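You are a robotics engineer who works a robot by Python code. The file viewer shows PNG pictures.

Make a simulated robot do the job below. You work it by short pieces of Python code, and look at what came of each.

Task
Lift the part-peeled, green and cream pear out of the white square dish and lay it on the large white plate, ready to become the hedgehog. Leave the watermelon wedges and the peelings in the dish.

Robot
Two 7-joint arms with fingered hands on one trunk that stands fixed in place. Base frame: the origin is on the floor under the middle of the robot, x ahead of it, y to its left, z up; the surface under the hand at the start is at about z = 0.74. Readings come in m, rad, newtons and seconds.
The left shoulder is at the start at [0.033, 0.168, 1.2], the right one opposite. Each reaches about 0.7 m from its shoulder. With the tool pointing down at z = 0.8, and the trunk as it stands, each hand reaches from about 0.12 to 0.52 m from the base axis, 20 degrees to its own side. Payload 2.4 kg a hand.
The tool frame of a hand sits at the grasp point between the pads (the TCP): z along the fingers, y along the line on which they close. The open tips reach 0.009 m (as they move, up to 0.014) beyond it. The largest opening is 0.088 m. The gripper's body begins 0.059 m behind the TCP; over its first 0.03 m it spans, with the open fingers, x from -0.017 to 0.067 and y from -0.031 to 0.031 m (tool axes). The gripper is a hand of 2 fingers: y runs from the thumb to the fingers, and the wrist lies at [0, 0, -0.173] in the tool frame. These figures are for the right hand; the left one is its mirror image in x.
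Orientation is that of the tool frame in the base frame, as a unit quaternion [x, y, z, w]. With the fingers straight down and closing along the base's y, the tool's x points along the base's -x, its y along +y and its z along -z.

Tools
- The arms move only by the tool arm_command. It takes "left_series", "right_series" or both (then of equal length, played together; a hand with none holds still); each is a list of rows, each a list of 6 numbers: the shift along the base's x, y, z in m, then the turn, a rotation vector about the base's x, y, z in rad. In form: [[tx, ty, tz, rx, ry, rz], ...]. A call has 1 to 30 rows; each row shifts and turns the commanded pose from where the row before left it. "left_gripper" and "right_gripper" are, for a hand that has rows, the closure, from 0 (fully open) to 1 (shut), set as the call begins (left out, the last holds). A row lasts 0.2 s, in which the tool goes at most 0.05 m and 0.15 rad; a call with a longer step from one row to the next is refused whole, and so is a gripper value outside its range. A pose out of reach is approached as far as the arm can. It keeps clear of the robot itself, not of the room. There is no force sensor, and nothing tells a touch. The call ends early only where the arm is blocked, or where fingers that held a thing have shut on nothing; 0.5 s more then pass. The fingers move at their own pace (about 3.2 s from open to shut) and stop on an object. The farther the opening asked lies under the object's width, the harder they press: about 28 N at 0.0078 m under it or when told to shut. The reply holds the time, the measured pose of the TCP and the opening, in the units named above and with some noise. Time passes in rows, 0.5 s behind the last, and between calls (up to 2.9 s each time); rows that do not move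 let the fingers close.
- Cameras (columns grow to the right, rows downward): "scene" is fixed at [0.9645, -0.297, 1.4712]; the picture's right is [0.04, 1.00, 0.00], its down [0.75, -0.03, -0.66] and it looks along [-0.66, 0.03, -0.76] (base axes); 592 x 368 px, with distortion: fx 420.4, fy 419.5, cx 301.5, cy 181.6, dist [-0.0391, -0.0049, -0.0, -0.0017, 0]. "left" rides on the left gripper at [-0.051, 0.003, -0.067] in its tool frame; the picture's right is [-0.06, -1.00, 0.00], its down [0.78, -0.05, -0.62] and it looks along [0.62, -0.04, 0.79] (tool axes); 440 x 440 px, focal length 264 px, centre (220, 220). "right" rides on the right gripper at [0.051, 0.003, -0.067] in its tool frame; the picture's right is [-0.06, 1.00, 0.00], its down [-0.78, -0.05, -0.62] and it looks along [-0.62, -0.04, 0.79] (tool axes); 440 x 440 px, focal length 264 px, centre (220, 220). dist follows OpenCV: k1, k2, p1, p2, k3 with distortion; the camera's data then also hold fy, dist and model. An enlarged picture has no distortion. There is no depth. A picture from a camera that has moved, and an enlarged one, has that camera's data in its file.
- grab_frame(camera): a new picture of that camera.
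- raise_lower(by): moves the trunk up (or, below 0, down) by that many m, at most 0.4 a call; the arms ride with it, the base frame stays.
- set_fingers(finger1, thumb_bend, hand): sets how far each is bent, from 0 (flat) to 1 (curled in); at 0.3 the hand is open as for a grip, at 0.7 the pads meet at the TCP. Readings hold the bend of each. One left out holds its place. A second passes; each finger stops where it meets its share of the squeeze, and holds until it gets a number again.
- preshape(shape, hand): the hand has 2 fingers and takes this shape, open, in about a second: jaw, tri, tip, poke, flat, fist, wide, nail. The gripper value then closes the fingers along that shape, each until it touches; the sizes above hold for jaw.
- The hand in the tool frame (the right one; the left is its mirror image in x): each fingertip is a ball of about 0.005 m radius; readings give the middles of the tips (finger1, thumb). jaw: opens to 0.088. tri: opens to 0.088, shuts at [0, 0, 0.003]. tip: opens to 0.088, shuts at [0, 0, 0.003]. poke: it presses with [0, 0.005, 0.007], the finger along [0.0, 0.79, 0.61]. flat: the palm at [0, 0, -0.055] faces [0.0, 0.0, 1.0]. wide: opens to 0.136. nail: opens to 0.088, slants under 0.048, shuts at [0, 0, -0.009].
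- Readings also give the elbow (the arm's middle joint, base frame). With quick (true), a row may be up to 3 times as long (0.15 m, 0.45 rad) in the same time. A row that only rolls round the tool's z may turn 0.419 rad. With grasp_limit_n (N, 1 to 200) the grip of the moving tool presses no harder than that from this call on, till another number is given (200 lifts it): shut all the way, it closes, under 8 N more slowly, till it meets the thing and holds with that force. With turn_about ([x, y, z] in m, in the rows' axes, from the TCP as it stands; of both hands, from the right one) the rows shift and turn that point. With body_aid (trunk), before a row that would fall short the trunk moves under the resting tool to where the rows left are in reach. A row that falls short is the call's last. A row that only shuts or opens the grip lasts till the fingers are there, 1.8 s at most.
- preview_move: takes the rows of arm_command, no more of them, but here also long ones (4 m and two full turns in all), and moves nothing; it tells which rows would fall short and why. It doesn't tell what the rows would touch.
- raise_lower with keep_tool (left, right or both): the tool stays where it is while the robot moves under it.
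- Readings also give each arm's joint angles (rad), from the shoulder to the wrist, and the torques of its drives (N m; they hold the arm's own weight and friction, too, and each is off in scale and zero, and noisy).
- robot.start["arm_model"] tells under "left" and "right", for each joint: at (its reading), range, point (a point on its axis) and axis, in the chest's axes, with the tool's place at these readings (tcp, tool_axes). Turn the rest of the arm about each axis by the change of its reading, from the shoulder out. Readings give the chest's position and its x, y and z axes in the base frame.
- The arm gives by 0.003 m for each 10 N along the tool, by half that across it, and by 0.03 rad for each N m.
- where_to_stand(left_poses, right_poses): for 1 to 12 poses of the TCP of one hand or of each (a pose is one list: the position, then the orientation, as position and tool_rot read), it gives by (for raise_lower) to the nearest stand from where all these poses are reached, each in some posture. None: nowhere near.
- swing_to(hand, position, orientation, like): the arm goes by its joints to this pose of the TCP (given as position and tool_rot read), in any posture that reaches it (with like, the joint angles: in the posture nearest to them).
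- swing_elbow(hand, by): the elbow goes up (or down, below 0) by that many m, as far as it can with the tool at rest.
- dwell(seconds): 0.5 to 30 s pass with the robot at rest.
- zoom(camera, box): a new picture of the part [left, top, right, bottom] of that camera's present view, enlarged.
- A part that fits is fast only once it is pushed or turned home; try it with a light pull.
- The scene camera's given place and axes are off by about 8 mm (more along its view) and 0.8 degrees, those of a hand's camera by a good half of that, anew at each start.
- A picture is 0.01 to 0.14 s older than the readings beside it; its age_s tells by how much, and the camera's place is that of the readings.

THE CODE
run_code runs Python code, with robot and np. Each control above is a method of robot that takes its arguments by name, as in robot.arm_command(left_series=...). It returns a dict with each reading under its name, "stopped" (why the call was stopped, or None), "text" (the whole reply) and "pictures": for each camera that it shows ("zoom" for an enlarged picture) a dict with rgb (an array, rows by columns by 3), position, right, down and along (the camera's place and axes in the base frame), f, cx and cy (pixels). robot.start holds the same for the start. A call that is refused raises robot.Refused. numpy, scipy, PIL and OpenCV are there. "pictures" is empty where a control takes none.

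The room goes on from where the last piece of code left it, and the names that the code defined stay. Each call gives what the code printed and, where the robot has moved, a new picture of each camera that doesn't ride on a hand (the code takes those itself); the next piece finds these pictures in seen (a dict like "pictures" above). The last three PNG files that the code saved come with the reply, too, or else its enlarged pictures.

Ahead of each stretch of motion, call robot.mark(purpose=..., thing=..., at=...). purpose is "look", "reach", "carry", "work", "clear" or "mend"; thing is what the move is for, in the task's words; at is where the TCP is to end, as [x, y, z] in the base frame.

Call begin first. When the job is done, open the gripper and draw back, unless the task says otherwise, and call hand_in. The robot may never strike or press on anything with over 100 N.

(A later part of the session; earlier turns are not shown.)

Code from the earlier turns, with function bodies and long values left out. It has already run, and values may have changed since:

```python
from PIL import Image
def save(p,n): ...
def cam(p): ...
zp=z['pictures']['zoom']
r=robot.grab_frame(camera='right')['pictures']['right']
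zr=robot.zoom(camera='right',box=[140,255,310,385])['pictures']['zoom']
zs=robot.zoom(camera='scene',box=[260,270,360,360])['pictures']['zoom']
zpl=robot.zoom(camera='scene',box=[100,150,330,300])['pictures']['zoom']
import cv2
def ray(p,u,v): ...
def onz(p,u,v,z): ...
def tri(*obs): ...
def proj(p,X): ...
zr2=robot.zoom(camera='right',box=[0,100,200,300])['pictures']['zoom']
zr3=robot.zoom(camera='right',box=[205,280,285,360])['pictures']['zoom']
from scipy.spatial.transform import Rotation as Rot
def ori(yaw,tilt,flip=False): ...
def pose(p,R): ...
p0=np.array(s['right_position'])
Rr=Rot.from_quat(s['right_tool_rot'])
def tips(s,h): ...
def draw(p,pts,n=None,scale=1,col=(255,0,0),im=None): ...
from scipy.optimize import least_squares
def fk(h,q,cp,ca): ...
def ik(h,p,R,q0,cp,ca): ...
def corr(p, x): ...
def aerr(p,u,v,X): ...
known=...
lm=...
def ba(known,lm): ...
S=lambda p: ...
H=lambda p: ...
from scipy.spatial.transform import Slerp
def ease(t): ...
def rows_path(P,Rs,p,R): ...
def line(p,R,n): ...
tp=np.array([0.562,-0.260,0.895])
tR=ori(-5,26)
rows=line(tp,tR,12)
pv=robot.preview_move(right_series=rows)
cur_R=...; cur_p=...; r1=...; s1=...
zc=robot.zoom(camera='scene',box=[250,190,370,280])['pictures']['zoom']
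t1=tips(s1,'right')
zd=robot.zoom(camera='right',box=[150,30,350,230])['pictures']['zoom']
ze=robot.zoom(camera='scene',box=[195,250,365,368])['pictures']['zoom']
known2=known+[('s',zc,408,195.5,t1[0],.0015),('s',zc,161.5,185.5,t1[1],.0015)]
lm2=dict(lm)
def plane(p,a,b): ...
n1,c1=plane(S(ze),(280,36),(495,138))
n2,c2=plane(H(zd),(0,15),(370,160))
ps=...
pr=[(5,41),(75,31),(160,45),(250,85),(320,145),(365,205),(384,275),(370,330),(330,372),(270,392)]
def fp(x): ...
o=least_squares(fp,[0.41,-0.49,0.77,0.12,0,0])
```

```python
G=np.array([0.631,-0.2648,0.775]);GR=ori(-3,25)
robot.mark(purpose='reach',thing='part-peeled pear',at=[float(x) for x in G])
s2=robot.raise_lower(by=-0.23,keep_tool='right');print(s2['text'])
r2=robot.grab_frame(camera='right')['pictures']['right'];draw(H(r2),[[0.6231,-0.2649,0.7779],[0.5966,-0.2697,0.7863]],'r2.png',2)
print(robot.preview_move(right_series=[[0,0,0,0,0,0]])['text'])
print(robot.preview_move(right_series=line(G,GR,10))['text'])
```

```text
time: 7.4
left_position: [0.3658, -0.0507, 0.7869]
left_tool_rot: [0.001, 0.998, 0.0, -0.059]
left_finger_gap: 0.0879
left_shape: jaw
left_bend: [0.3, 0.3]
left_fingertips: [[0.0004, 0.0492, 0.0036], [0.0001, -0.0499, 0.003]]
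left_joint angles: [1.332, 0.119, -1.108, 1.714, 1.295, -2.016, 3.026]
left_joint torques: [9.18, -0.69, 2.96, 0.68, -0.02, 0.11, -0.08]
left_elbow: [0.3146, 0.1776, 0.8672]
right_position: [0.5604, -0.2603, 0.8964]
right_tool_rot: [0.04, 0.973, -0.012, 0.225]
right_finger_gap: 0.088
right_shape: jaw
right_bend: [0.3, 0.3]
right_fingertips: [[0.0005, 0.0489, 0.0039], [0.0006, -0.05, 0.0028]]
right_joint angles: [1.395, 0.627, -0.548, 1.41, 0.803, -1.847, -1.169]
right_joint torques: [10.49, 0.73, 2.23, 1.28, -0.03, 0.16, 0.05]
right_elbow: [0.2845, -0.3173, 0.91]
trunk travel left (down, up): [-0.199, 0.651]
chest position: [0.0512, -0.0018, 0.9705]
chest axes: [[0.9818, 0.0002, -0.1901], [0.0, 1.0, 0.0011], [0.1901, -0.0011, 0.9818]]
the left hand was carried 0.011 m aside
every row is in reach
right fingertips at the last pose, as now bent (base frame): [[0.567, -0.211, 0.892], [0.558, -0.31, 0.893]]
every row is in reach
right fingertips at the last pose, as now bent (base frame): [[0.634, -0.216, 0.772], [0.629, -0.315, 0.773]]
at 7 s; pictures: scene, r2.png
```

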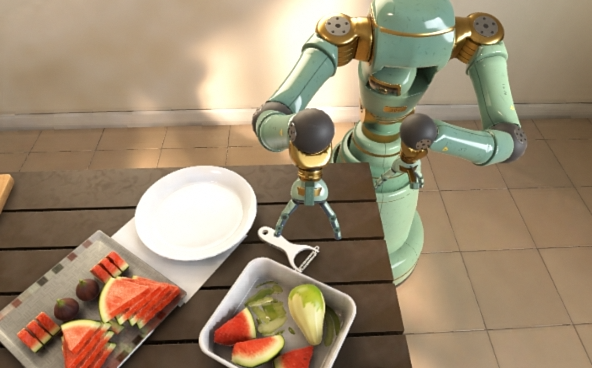

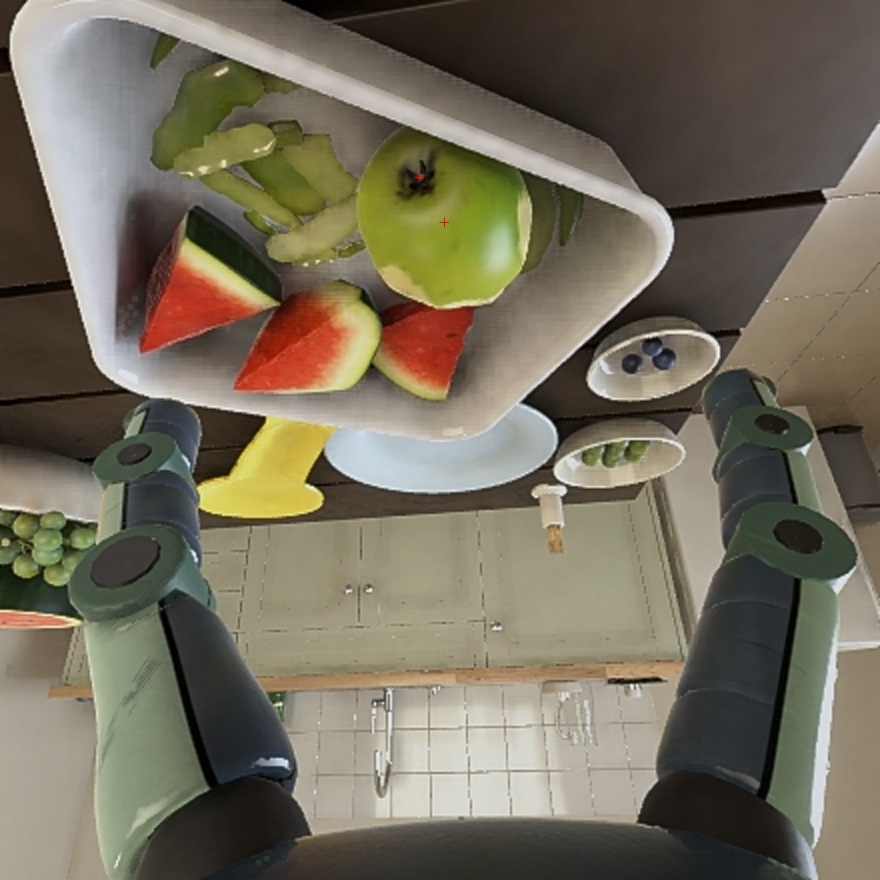

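```python
def bez(ctrl,R,n):
    C=np.array([cur_p]+[np.array(c,float) for c in ctrl]);from math import comb
    k=len(C)-1;u=np.linspace(0,1,400)
    B=sum(comb(k,i)*((1-u)**(k-i)*u**i)[:,None]*C[i] for i in range(k+1))
    L=np.r_[0,np.cumsum(np.linalg.norm(np.diff(B,axis=0),axis=1))];L/=L[-1]
    t=ease(np.arange(1,n+1)/n);sl=Slerp([0,1],Rot.concatenate([cur_R,R]))
    P=np.stack([np.interp(t,L,B[:,j]) for j in range(3)],1)
    return rows_path(P,[sl(min(x,1)) for x in t],cur_p,cur_R),P
tp=np.array([0.622,-0.2645,0.808])
rows,P=bez([[0.61,-0.264,0.855],tp],GR,7)
s3=robot.arm_command(right_series=rows,right_gripper=0.05);print(s3['text']);cur_p,cur_R=tp,GR
r3=robot.grab_frame(camera='right')['pictures']['right'];draw(H(r3),[[0.6231,-0.2649,0.7779],[0.5966,-0.2697,0.7863],[0.6053,-0.215,0.7875],[0.5965,-0.23,0.7877]],'r3.png',2)
zf=robot.zoom(camera='scene',box=[245,260,375,360])['pictures']['zoom']
t3=tips(s3,'right');print(t3);draw(S(zf),np.vstack([t3,t3+G-cur_p]),'zf.png',2);
```

```text
time: 9.1
left_position: [0.3658, -0.0507, 0.7864]
left_tool_rot: [0.001, 0.998, 0.0, -0.06]
left_finger_gap: 0.0879
left_shape: jaw
left_bend: [0.3, 0.3]
left_fingertips: [[0.0004, 0.0492, 0.0036], [0.0001, -0.0499, 0.003]]
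left_joint angles: [1.332, 0.119, -1.108, 1.714, 1.293, -2.016, 3.026]
left_joint torques: [9.29, -1.03, 3.46, 0.91, 0.11, 0.01, -0.06]
left_elbow: [0.3146, 0.1776, 0.8672]
right_position: [0.6215, -0.2639, 0.8075]
right_tool_rot: [0.027, 0.976, -0.006, 0.218]
right_finger_gap: 0.0841
right_shape: jaw
right_bend: [0.32, 0.32]
right_fingertips: [[-0.0003, 0.047, 0.0041], [0.0005, -0.0479, 0.0032]]
right_joint angles: [1.381, 0.489, -0.623, 0.967, 0.721, -1.497, -1.361]
right_joint torques: [11.71, 1.01, 1.86, 1.89, 0.03, 0.05, 0.11]
right_elbow: [0.3042, -0.2801, 0.8988]
right joints allow a turn about the tool's z of: [5.061, -1.745]
trunk travel left (down, up): [-0.199, 0.651]
chest position: [0.0514, -0.0017, 0.9705]
chest axes: [[0.9817, 0.0002, -0.1903], [0.0, 1.0, 0.001], [0.1903, -0.001, 0.9817]]
[[ 0.6261 -0.2171  0.8039]
 [ 0.6198 -0.3118  0.8044]]
at 9 s; pictures: scene, r3.png, zf.png
```

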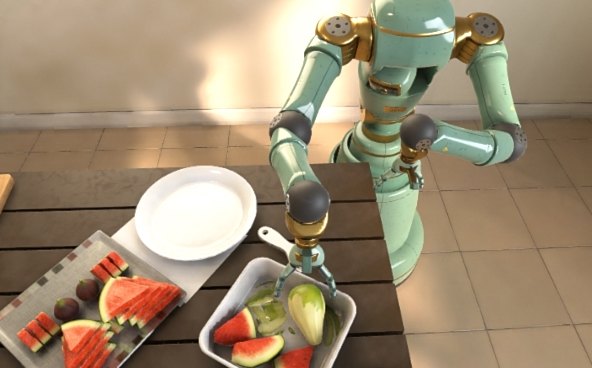

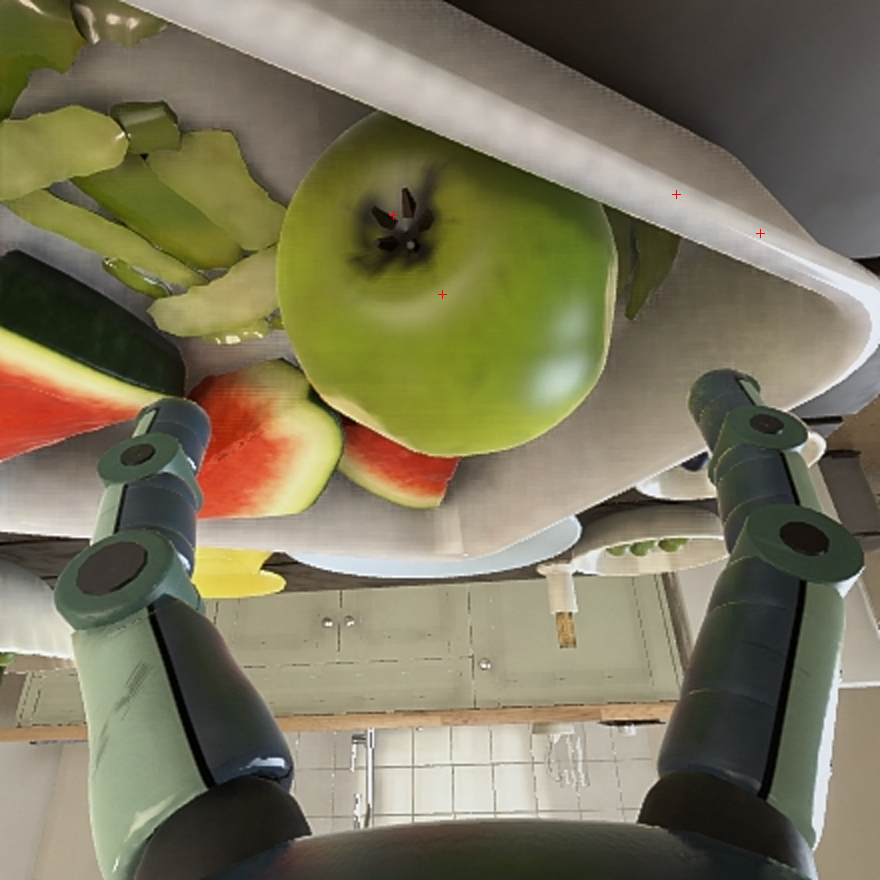

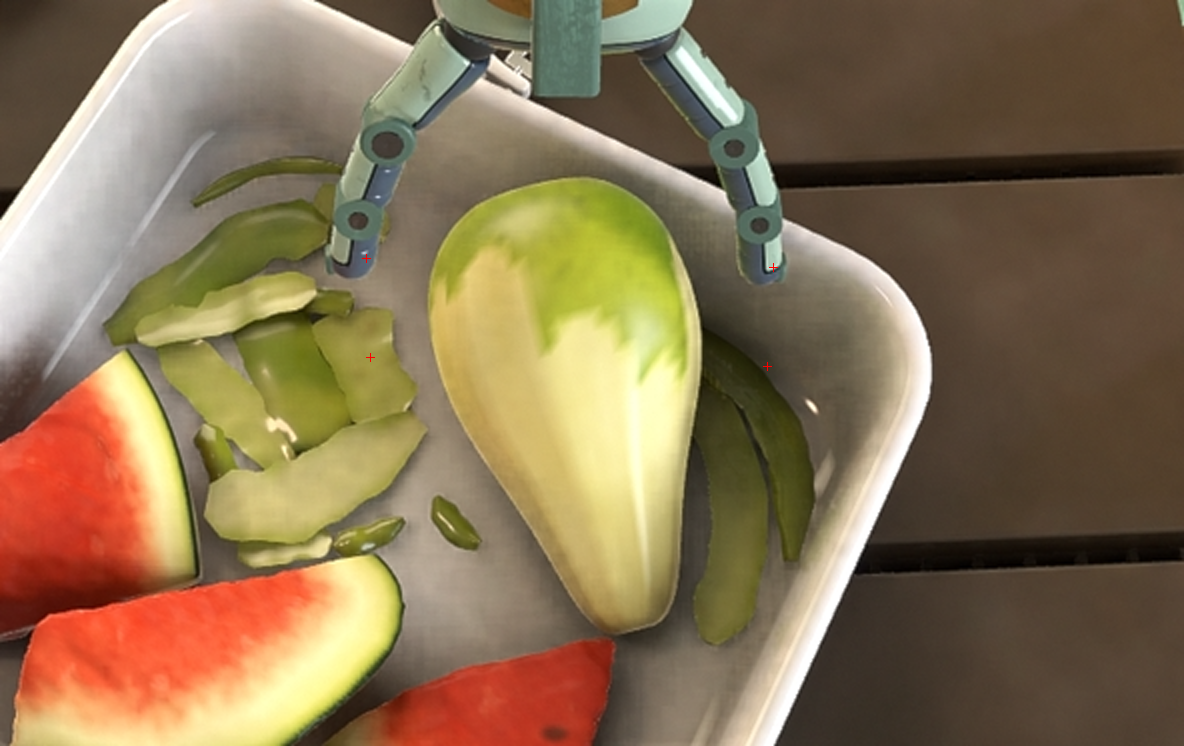

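```python
G=np.array([0.630,-0.2638,0.7755]);GR=ori(-1,25)
s4=robot.arm_command(right_series=line(G,GR,4));cur_p,cur_R=G,GR
print(s4['stopped'],s4['right_position'])
if s4['stopped'] is None:
    s5=robot.arm_command(right_series=[[0]*6],right_gripper=1,grasp_limit_n=14);print(s5['text'])
r5=robot.grab_frame(camera='right')['pictures']['right'];draw(H(r5),[[0.6231,-0.2649,0.7779],[0.5966,-0.2697,0.7863],[0.6053,-0.215,0.7875],[0.5965,-0.23,0.7877]],'r5.png',2)
zg=robot.zoom(camera='scene',box=[245,260,375,360])['pictures']['zoom'];draw(S(zg),[G],'zg.png',2);
```

```text
None [0.6299, -0.2646, 0.7751]
time: 12.5
left_position: [0.3662, -0.051, 0.7867]
left_tool_rot: [0.001, 0.998, 0.0, -0.06]
left_finger_gap: 0.0879
left_shape: jaw
left_bend: [0.3, 0.3]
left_fingertips: [[0.0004, 0.0492, 0.0036], [0.0001, -0.0499, 0.003]]
left_joint angles: [1.332, 0.12, -1.108, 1.714, 1.293, -2.016, 3.026]
left_joint torques: [9.25, -0.64, 3.62, 1.3, 0.07, 0.03, -0.06]
left_elbow: [0.3146, 0.1776, 0.8672]
right_position: [0.6299, -0.2649, 0.775]
right_tool_rot: [0.011, 0.976, -0.001, 0.216]
right_finger_gap: 0.0524
right_shape: jaw
right_bend: [0.47, 0.46]
right_fingertips: [[0.0, 0.0304, 0.0035], [-0.0007, -0.0314, 0.0033]]
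right_joint angles: [1.356, 0.452, -0.63, 0.859, 0.723, -1.395, -1.433]
right_joint torques: [12.56, 0.78, 1.83, 2.04, 0.07, 0.12, 0.07]
right_elbow: [0.3031, -0.272, 0.8906]
right joints allow a turn about the tool's z of: [4.887, -1.571]
trunk travel left (down, up): [-0.199, 0.651]
chest position: [0.0516, -0.0018, 0.9705]
chest axes: [[0.9817, 0.0002, -0.1905], [0.0, 1.0, 0.0011], [0.1905, -0.0011, 0.9817]]
at 12 s; pictures: scene, r5.png, zg.png
```

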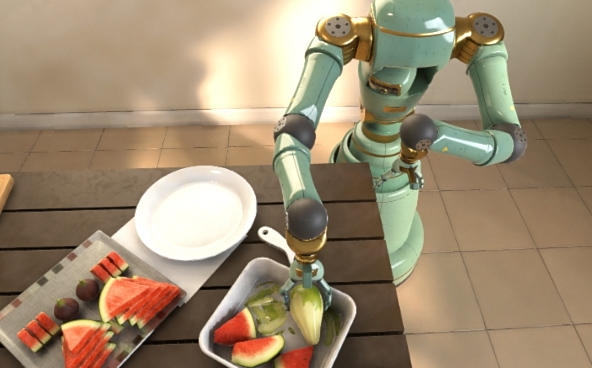

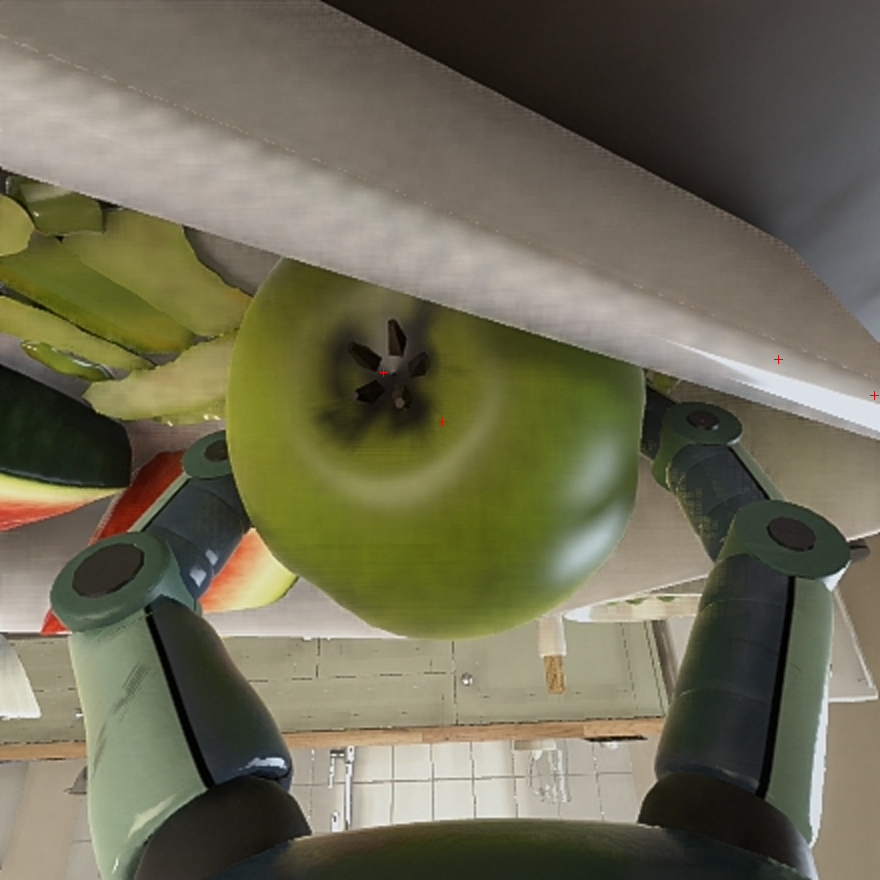

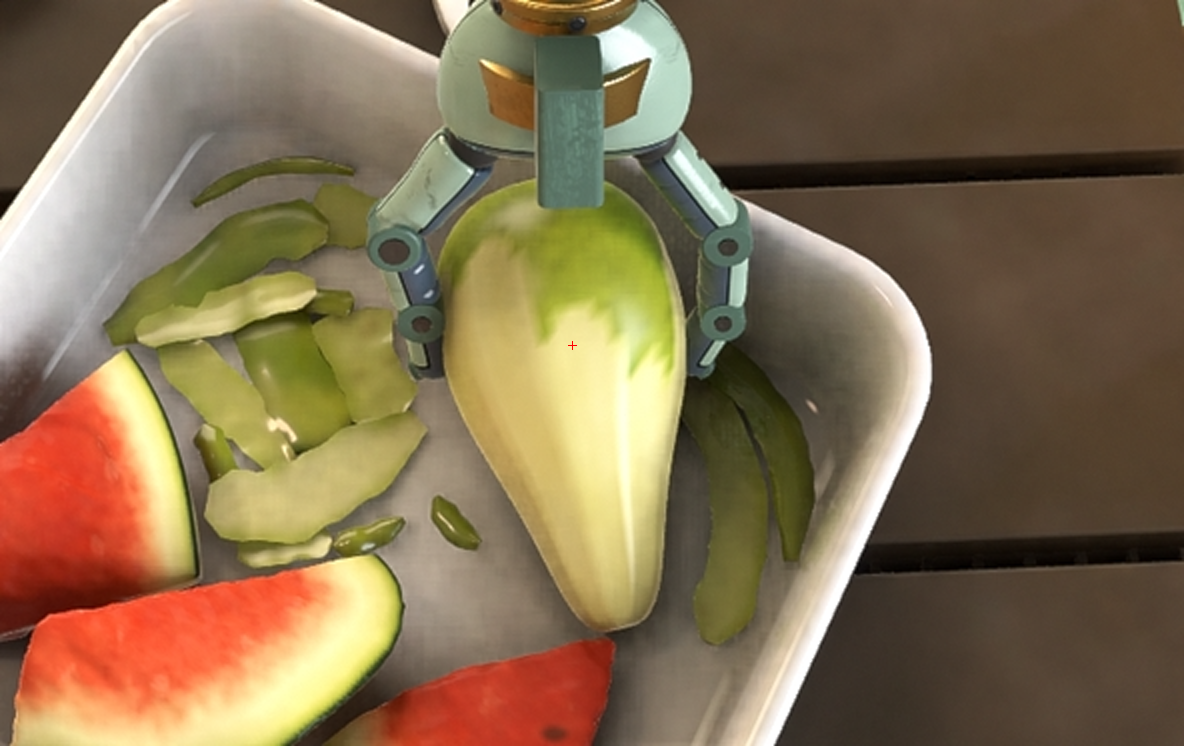

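```python
PL=np.array([0.382,-0.483,0.777]);PR=ori(-20,25)
robot.mark(purpose='carry',thing='part-peeled pear',at=[float(x) for x in PL])
tp=np.array([0.618,-0.272,0.858])
rows,P=bez([[0.631,-0.2638,0.83],tp],GR,7)
print(robot.preview_move(right_series=rows)['text'])
s6=robot.arm_command(right_series=rows,grasp_limit_n=9);print(s6['text']);cur_p,cur_R=tp,GR
r6=robot.grab_frame(camera='right')['pictures']['right'];draw(H(r6),[tp],'r6.png',2)
zh=robot.zoom(camera='scene',box=[195,240,385,368])['pictures']['zoom'];draw(S(zh),[tp],'zh.png',2);
```

```text
every row is in reach
right fingertips at the last pose, as now bent (base frame): [[0.62, -0.242, 0.855], [0.618, -0.303, 0.856]]
time: 14.1
left_position: [0.3662, -0.0509, 0.7867]
left_tool_rot: [0.001, 0.998, 0.0, -0.06]
left_finger_gap: 0.0879
left_shape: jaw
left_bend: [0.3, 0.3]
left_fingertips: [[0.0004, 0.0492, 0.0036], [0.0001, -0.0499, 0.003]]
left_joint angles: [1.332, 0.12, -1.108, 1.714, 1.293, -2.016, 3.026]
left_joint torques: [9.14, -0.77, 3.3, 1.26, 0.06, 0.06, -0.01]
left_elbow: [0.3154, 0.176, 0.8676]
right_position: [0.6173, -0.2727, 0.8577]
right_tool_rot: [0.011, 0.976, -0.001, 0.216]
right_finger_gap: 0.0524
right_shape: jaw
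right_bend: [0.47, 0.46]
right_fingertips: [[0.0, 0.0304, 0.0035], [-0.0001, -0.0322, 0.0035]]
right_joint angles: [1.484, 0.501, -0.602, 0.962, 0.75, -1.607, -1.419]
right_joint torques: [13.26, 0.6, 1.92, 1.8, 0.07, 0.21, -0.01]
right_elbow: [0.3064, -0.2829, 0.9233]
right joints allow a turn about the tool's z of: [5.061, -1.571]
trunk travel left (down, up): [-0.199, 0.651]
chest position: [0.0516, -0.0018, 0.9705]
chest axes: [[0.9817, 0.0002, -0.1905], [0.0, 1.0, 0.0011], [0.1905, -0.0011, 0.9817]]
at 14 s; pictures: scene, r6.png, zh.png
```

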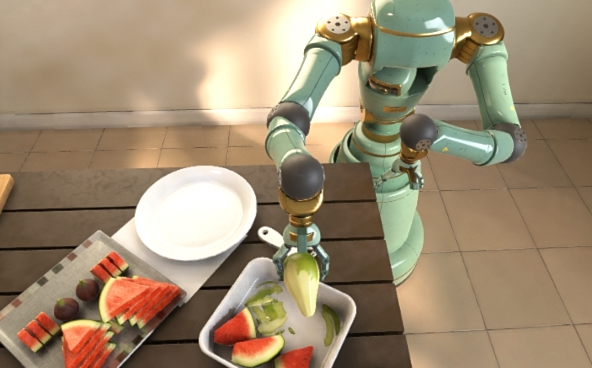

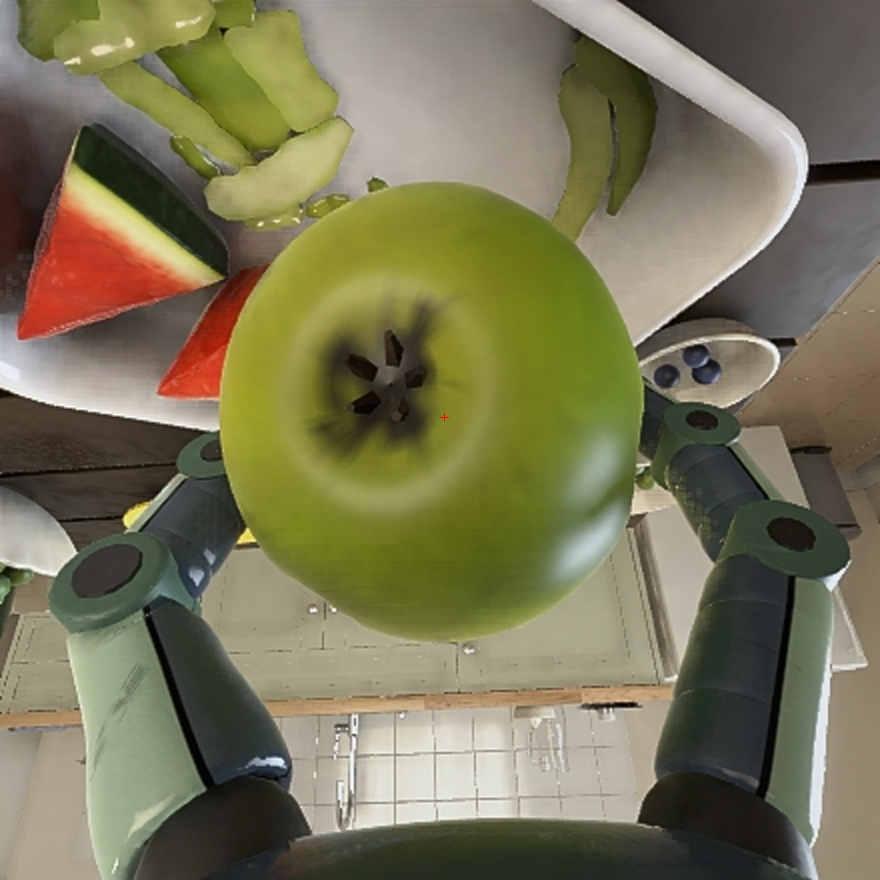

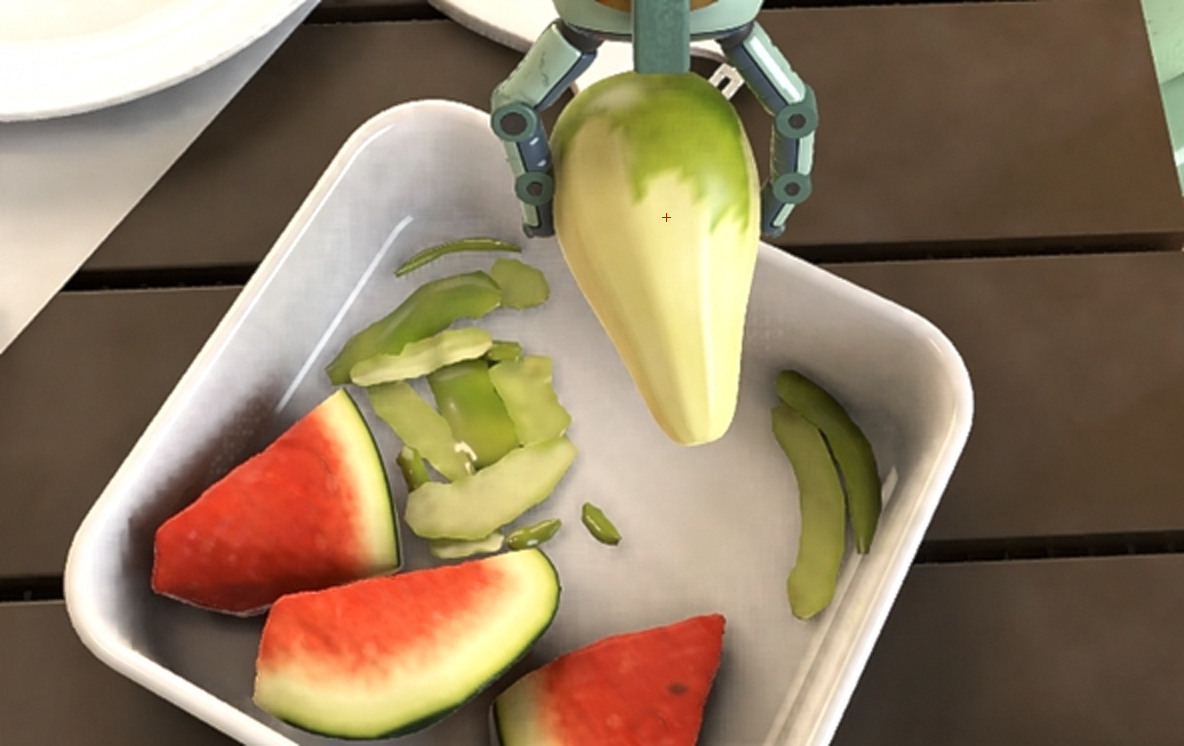

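```python
tp=np.array([0.382,-0.483,0.797])
rows,P=bez([[0.52,-0.37,0.875],[0.382,-0.483,0.88],tp],PR,16)
pv=robot.preview_move(right_series=rows+[[0,0,-0.025,0,0,0]]);print(pv['text'],np.linalg.norm(np.array(rows)[:,:3],axis=1).max())
if 'every row' in pv['text']:
    s7=robot.arm_command(right_series=rows);print(s7['text']);cur_p,cur_R=tp,PR
    r7=robot.grab_frame(camera='right')['pictures']['right'];draw(H(r7),[tp],'r7.png',2)
    zi=robot.zoom(camera='scene',box=[120,160,280,270])['pictures']['zoom'];draw(S(zi),[tp],'zi.png',2);
```

```text
every row is in reach
right fingertips at the last pose, as now bent (base frame): [[0.393, -0.455, 0.769], [0.372, -0.513, 0.77]] 0.03256489897980463
time: 17.6
left_position: [0.3661, -0.0509, 0.7867]
left_tool_rot: [0.001, 0.998, 0.0, -0.06]
left_finger_gap: 0.0879
left_shape: jaw
left_bend: [0.3, 0.3]
left_fingertips: [[0.0004, 0.0492, 0.0036], [0.0001, -0.0499, 0.003]]
left_joint angles: [1.33, 0.122, -1.108, 1.71, 1.293, -2.014, 3.023]
left_joint torques: [9.29, -0.92, 3.25, 0.64, 0.05, 0.03, -0.07]
left_elbow: [0.3154, 0.176, 0.8676]
right_position: [0.3805, -0.4829, 0.7982]
right_tool_rot: [0.167, 0.962, -0.038, 0.212]
right_finger_gap: 0.0518
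right_shape: jaw
right_bend: [0.48, 0.46]
right_fingertips: [[0.0, 0.0304, 0.0035], [-0.0001, -0.0322, 0.0035]]
right_joint angles: [0.061, 1.145, 0.52, 1.742, 1.061, -1.566, -1.306]
right_joint torques: [4.09, 6.07, 3.12, 1.22, -0.01, 0.21, 0.08]
right_elbow: [0.0788, -0.4215, 0.8635]
right joints allow a turn about the tool's z of: [4.712, -1.745]
trunk travel left (down, up): [-0.199, 0.651]
chest position: [0.0497, -0.0029, 0.9705]
chest axes: [[0.9819, 0.0003, -0.1892], [0.0001, 1.0, 0.002], [0.1892, -0.002, 0.9819]]
at 18 s; pictures: scene, r7.png, zi.png
```

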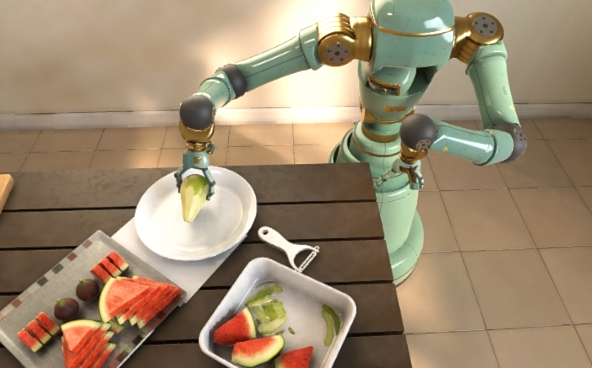

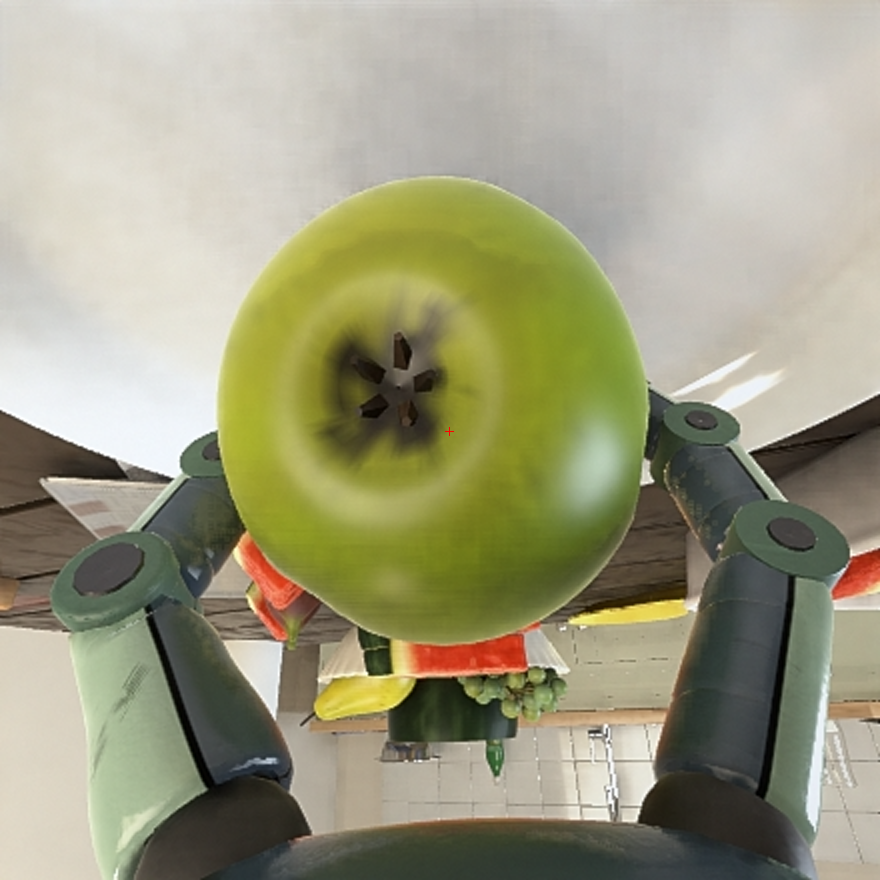

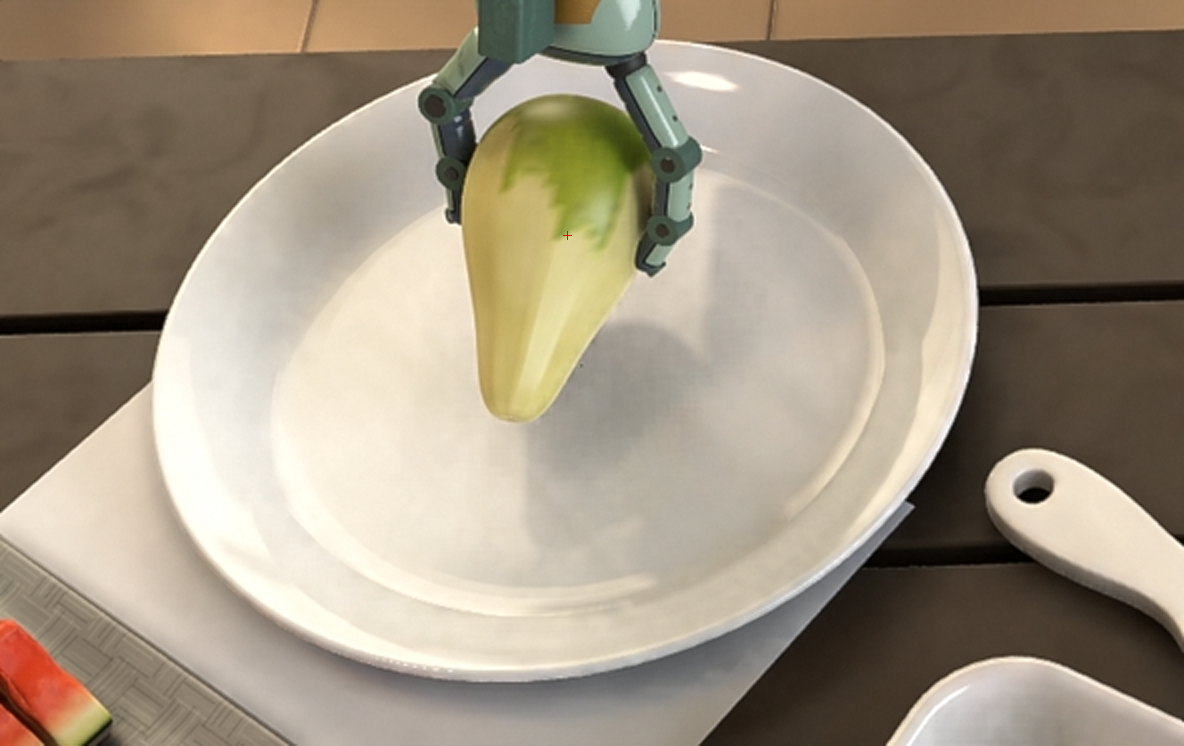

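```python
inner=np.array([(272,425),(297,340),(360,252),(430,207),(740,182),(830,235),(885,350),(850,460),(770,545),(650,597),(540,612),(420,595),(320,530)])/2
outer=np.array([(152,400),(180,283),(260,178),(400,85),(700,43),(850,100),(945,200),(978,315),(925,480),(780,607),(530,682),(330,648),(200,537)])/2
def circ(p,L,z):
    X=np.array([onz(p,u,v,z)[:2] for u,v in L]);o=least_squares(lambda x:np.linalg.norm(X-x[:2],axis=1)-x[2],[0.39,-0.48,0.1]);return o.x,np.std(o.fun).round(4)
print(circ(S(zi),outer,0.766))
for z in [0.738,0.742,0.746,0.75]: print(z,circ(S(zi),inner,z))
print('napkin corner',tri((S(zi),457,253),(H(r),124,297.5)))
print('peel tip (dish floor)',tri((S(zh),432,276),(H(r6),305.5,107)))
print('plate rim hand cam',[np.linalg.norm(onz(H(r7),u/2,v/2,0.766)[:2]-[0.3942,-0.4856]).round(4) for u,v in [(2,409),(100,454),(175,476),(780,446),(876,396)]])
```

```text
(array([ 0.3944, -0.4858,  0.1275]), np.float64(0.0014))
0.738 (array([ 0.3892, -0.4877,  0.0944]), np.float64(0.0022))
0.742 (array([ 0.3923, -0.4867,  0.0939]), np.float64(0.0022))
0.746 (array([ 0.3954, -0.4856,  0.0934]), np.float64(0.0021))
0.75 (array([ 0.3985, -0.4846,  0.0929]), np.float64(0.0021))
napkin corner (array([ 0.4906, -0.3994,  0.821 ]), [0.0315, 0.0315])
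peel tip (dish floor) (array([ 0.6727, -0.2131,  0.7482]), [0.0006, 0.0006])
plate rim hand cam [np.float64(0.1233), np.float64(0.1239), np.float64(0.121), np.float64(0.1243), np.float64(0.1211)]
at 18 s; pictures: none, as the robot has not moved
```

```python
tp=np.array([0.382,-0.483,0.7752])
s8=robot.arm_command(right_series=line(tp,PR,5));print(s8['stopped'],s8['right_position'],s8['right_finger_gap'],s8['right_joint torques'],s7['right_joint torques']);cur_p=tp
r8=robot.grab_frame(camera='right')['pictures']['right'];draw(H(r8),[tp],'r8.png',2)
zj=robot.zoom(camera='scene',box=[120,160,280,270])['pictures']['zoom'];draw(S(zj),[tp],'zj.png',2);
```

```text
None [0.38, -0.483, 0.7758] 0.0518 [3.49, 5.7, 3.41, 1.65, -0.03, 0.22, 0.03] [4.09, 6.07, 3.12, 1.22, -0.01, 0.21, 0.08]
at 19 s; pictures: scene, r8.png, zj.png
```

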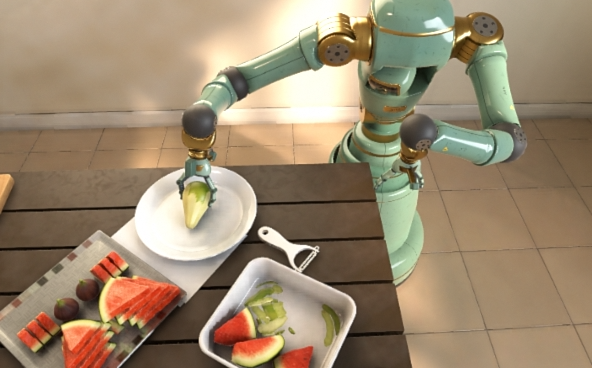

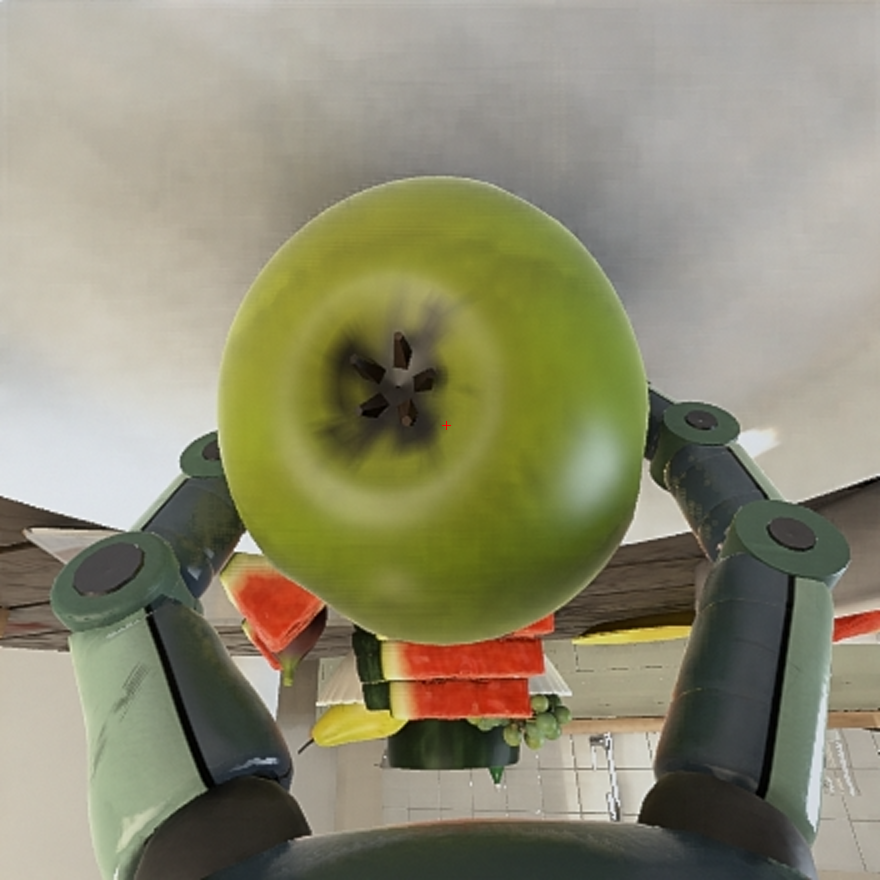

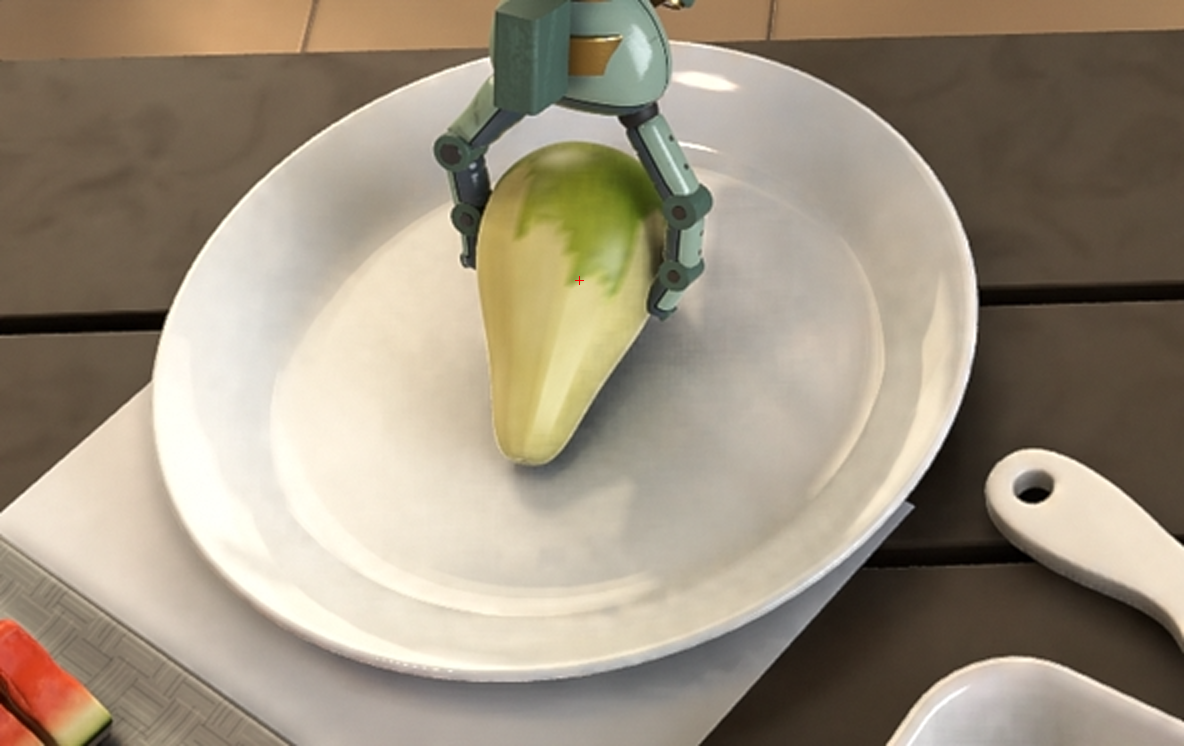

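```python
tp=np.array([0.382,-0.483,0.772])
s9=robot.arm_command(right_series=line(tp,PR,2));print(s9['stopped'],s9['right_position'],s9['right_finger_gap'],s9['right_joint torques']);cur_p=tp
r9=robot.grab_frame(camera='right')['pictures']['right'];draw(H(r9),[tp],'r9.png',2)
zk=robot.zoom(camera='scene',box=[120,160,280,270])['pictures']['zoom'];draw(S(zk),[tp],'zk.png',2)
g=lambda p:cv2.cvtColor(p['rgb'][155:235,160:240],cv2.COLOR_RGB2GRAY).astype(np.float32)
print(cv2.phaseCorrelate(g(r7),g(r8)),cv2.phaseCorrelate(g(r8),g(r9)))
```

```text
None [0.3816, -0.4823, 0.7737] 0.0518 [3.62, 5.84, 2.31, 1.02, 0.13, 0.12, 0.07]
((0.06435412778810701, -0.29892516350512466), 0.9561535859107971) ((-0.5799462698020719, -4.678107200384176), 0.8312136059999466)
at 20 s; pictures: scene, r9.png, zk.png
```

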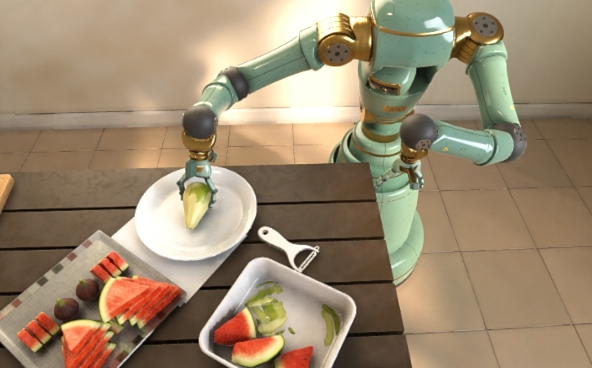

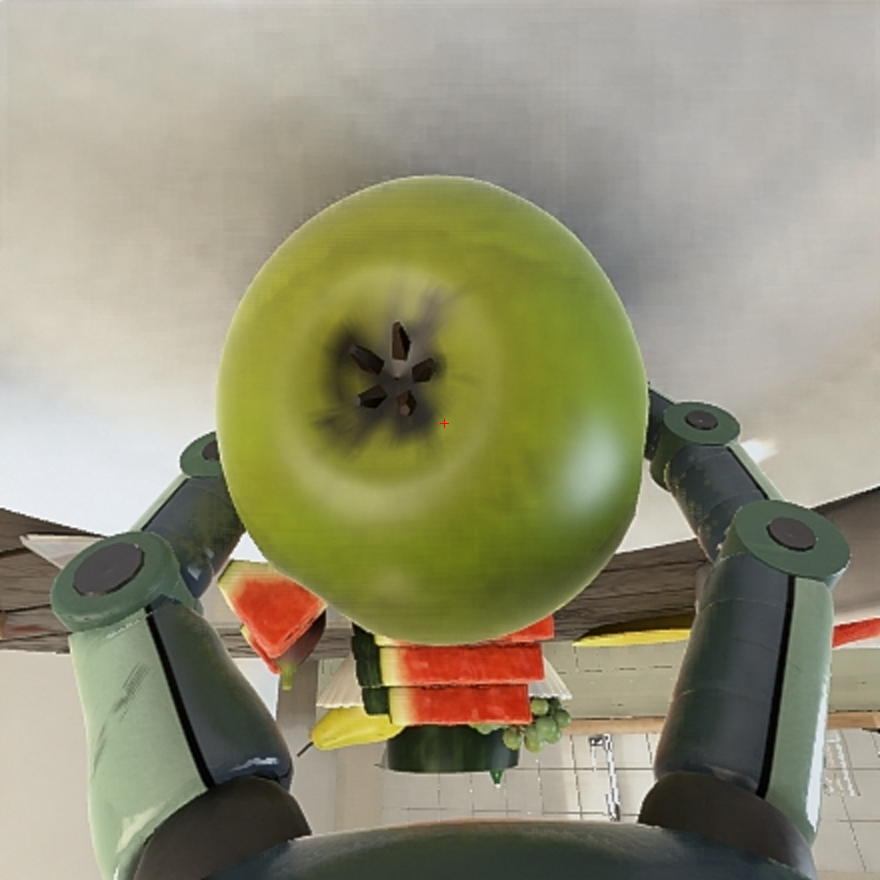

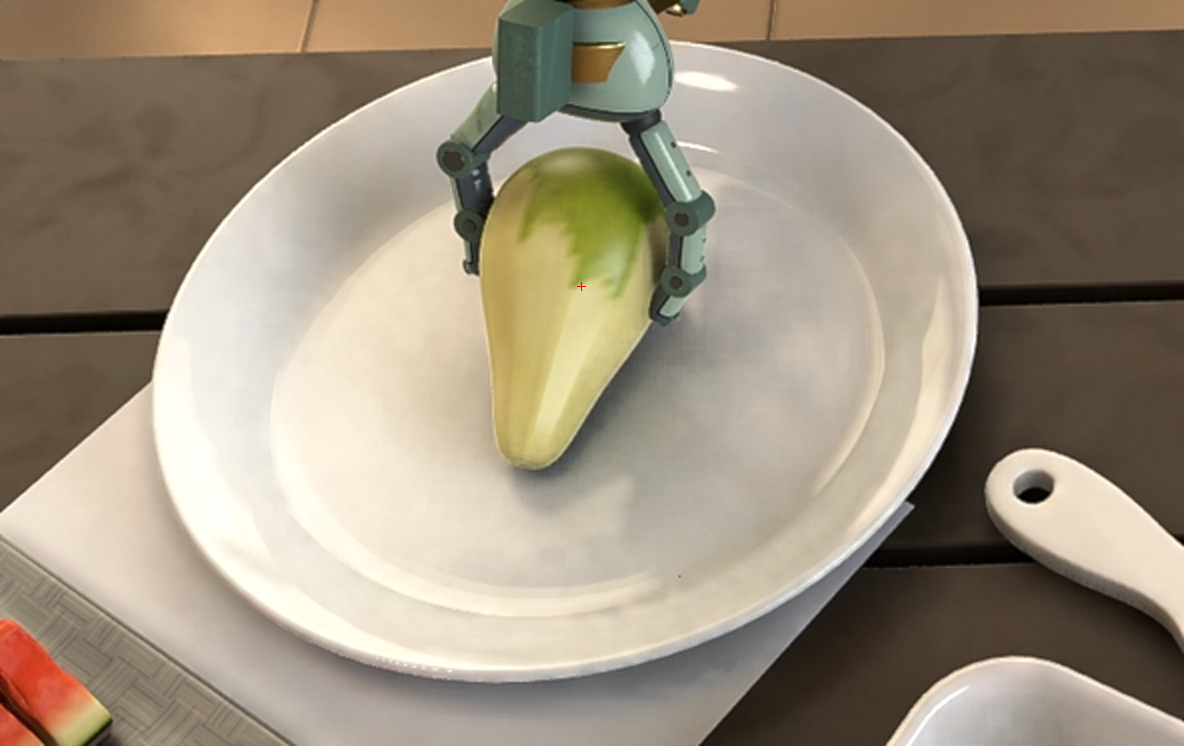

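```python
tp=np.array([0.352,-0.472,0.895]);tR=ori(-20,28)
rows=line(tp,tR,7)
pv=robot.preview_move(right_series=rows);print(pv['text'])
robot.mark(purpose='clear',thing='part-peeled pear',at=[float(x) for x in tp])
s10=robot.arm_command(right_series=[[0]*6],right_gripper=0);print(s10['stopped'],s10['right_finger_gap'])
if s10['right_finger_gap']>0.08 and 'every row' in pv['text']:
    s11=robot.arm_command(right_series=rows);print(s11['text']);cur_p,cur_R=tp,tR
r11=robot.grab_frame(camera='right')['pictures']['right'];save(r11,'r11.png')
zl=robot.zoom(camera='scene',box=[120,160,280,270])['pictures']['zoom'];save(zl,'zl.png')
zm=robot.zoom(camera='scene',box=[190,240,370,368])['pictures']['zoom'];Image.fromarray(np.vstack([zp['rgb'],zm['rgb']])).save('zm.png')
```

```text
every row is in reach
right fingertips at the last pose, as now bent (base frame): [[0.363, -0.444, 0.892], [0.342, -0.502, 0.893]]
None 0.0873
time: 22.8
left_position: [0.3661, -0.0509, 0.7866]
left_tool_rot: [0.001, 0.998, 0.0, -0.06]
left_finger_gap: 0.0879
left_shape: jaw
left_bend: [0.3, 0.3]
left_fingertips: [[0.0004, 0.0492, 0.0036], [0.0001, -0.0499, 0.003]]
left_joint angles: [1.332, 0.122, -1.108, 1.71, 1.293, -2.014, 3.021]
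left_joint torques: [9.43, -0.8, 3.49, 1.13, 0.08, 0.02, -0.04]
left_elbow: [0.3154, 0.176, 0.8676]
right_position: [0.35, -0.4708, 0.895]
right_tool_rot: [0.169, 0.956, -0.04, 0.238]
right_finger_gap: 0.0878
right_shape: jaw
right_bend: [0.29, 0.3]
right_fingertips: [[0.0, 0.0503, 0.0029], [0.0001, -0.0484, 0.0028]]
right_joint angles: [0.077, 1.218, 0.785, 1.878, 1.173, -1.829, -1.25]
right_joint torques: [3.56, 6.08, 2.2, 0.66, 0.08, 0.16, 0.08]
right_elbow: [0.0774, -0.4288, 0.8872]
right joints allow a turn about the tool's z of: [4.363, -1.745]
trunk travel left (down, up): [-0.199, 0.651]
chest position: [0.0496, -0.0027, 0.9705]
chest axes: [[0.982, 0.0003, -0.189], [0.0, 1.0, 0.0019], [0.189, -0.0019, 0.982]]
at 23 s; pictures: scene, r11.png, zl.png, zm.png
```

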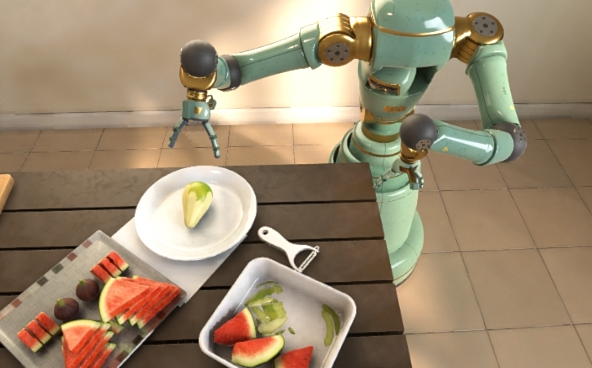

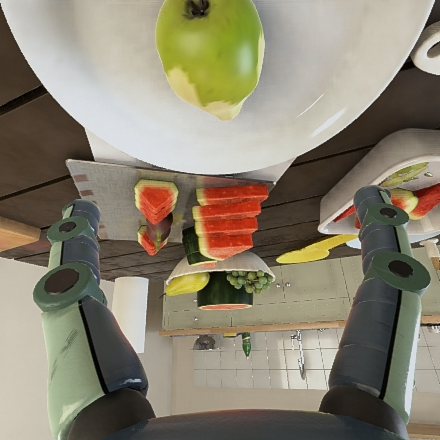

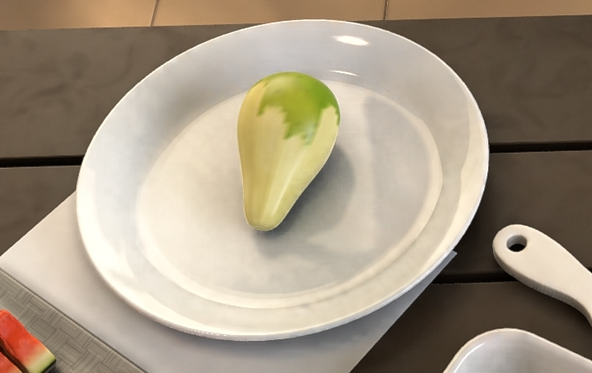

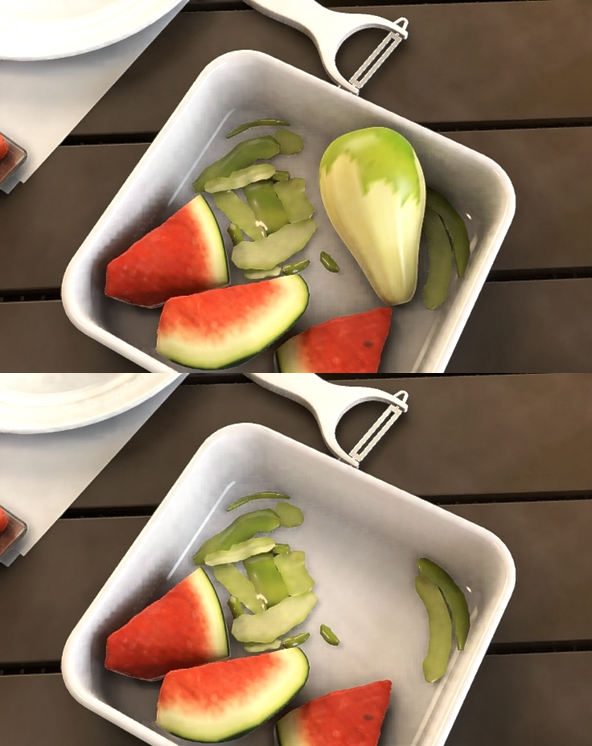

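Request:
hand_in()

```text
Handed in.
```

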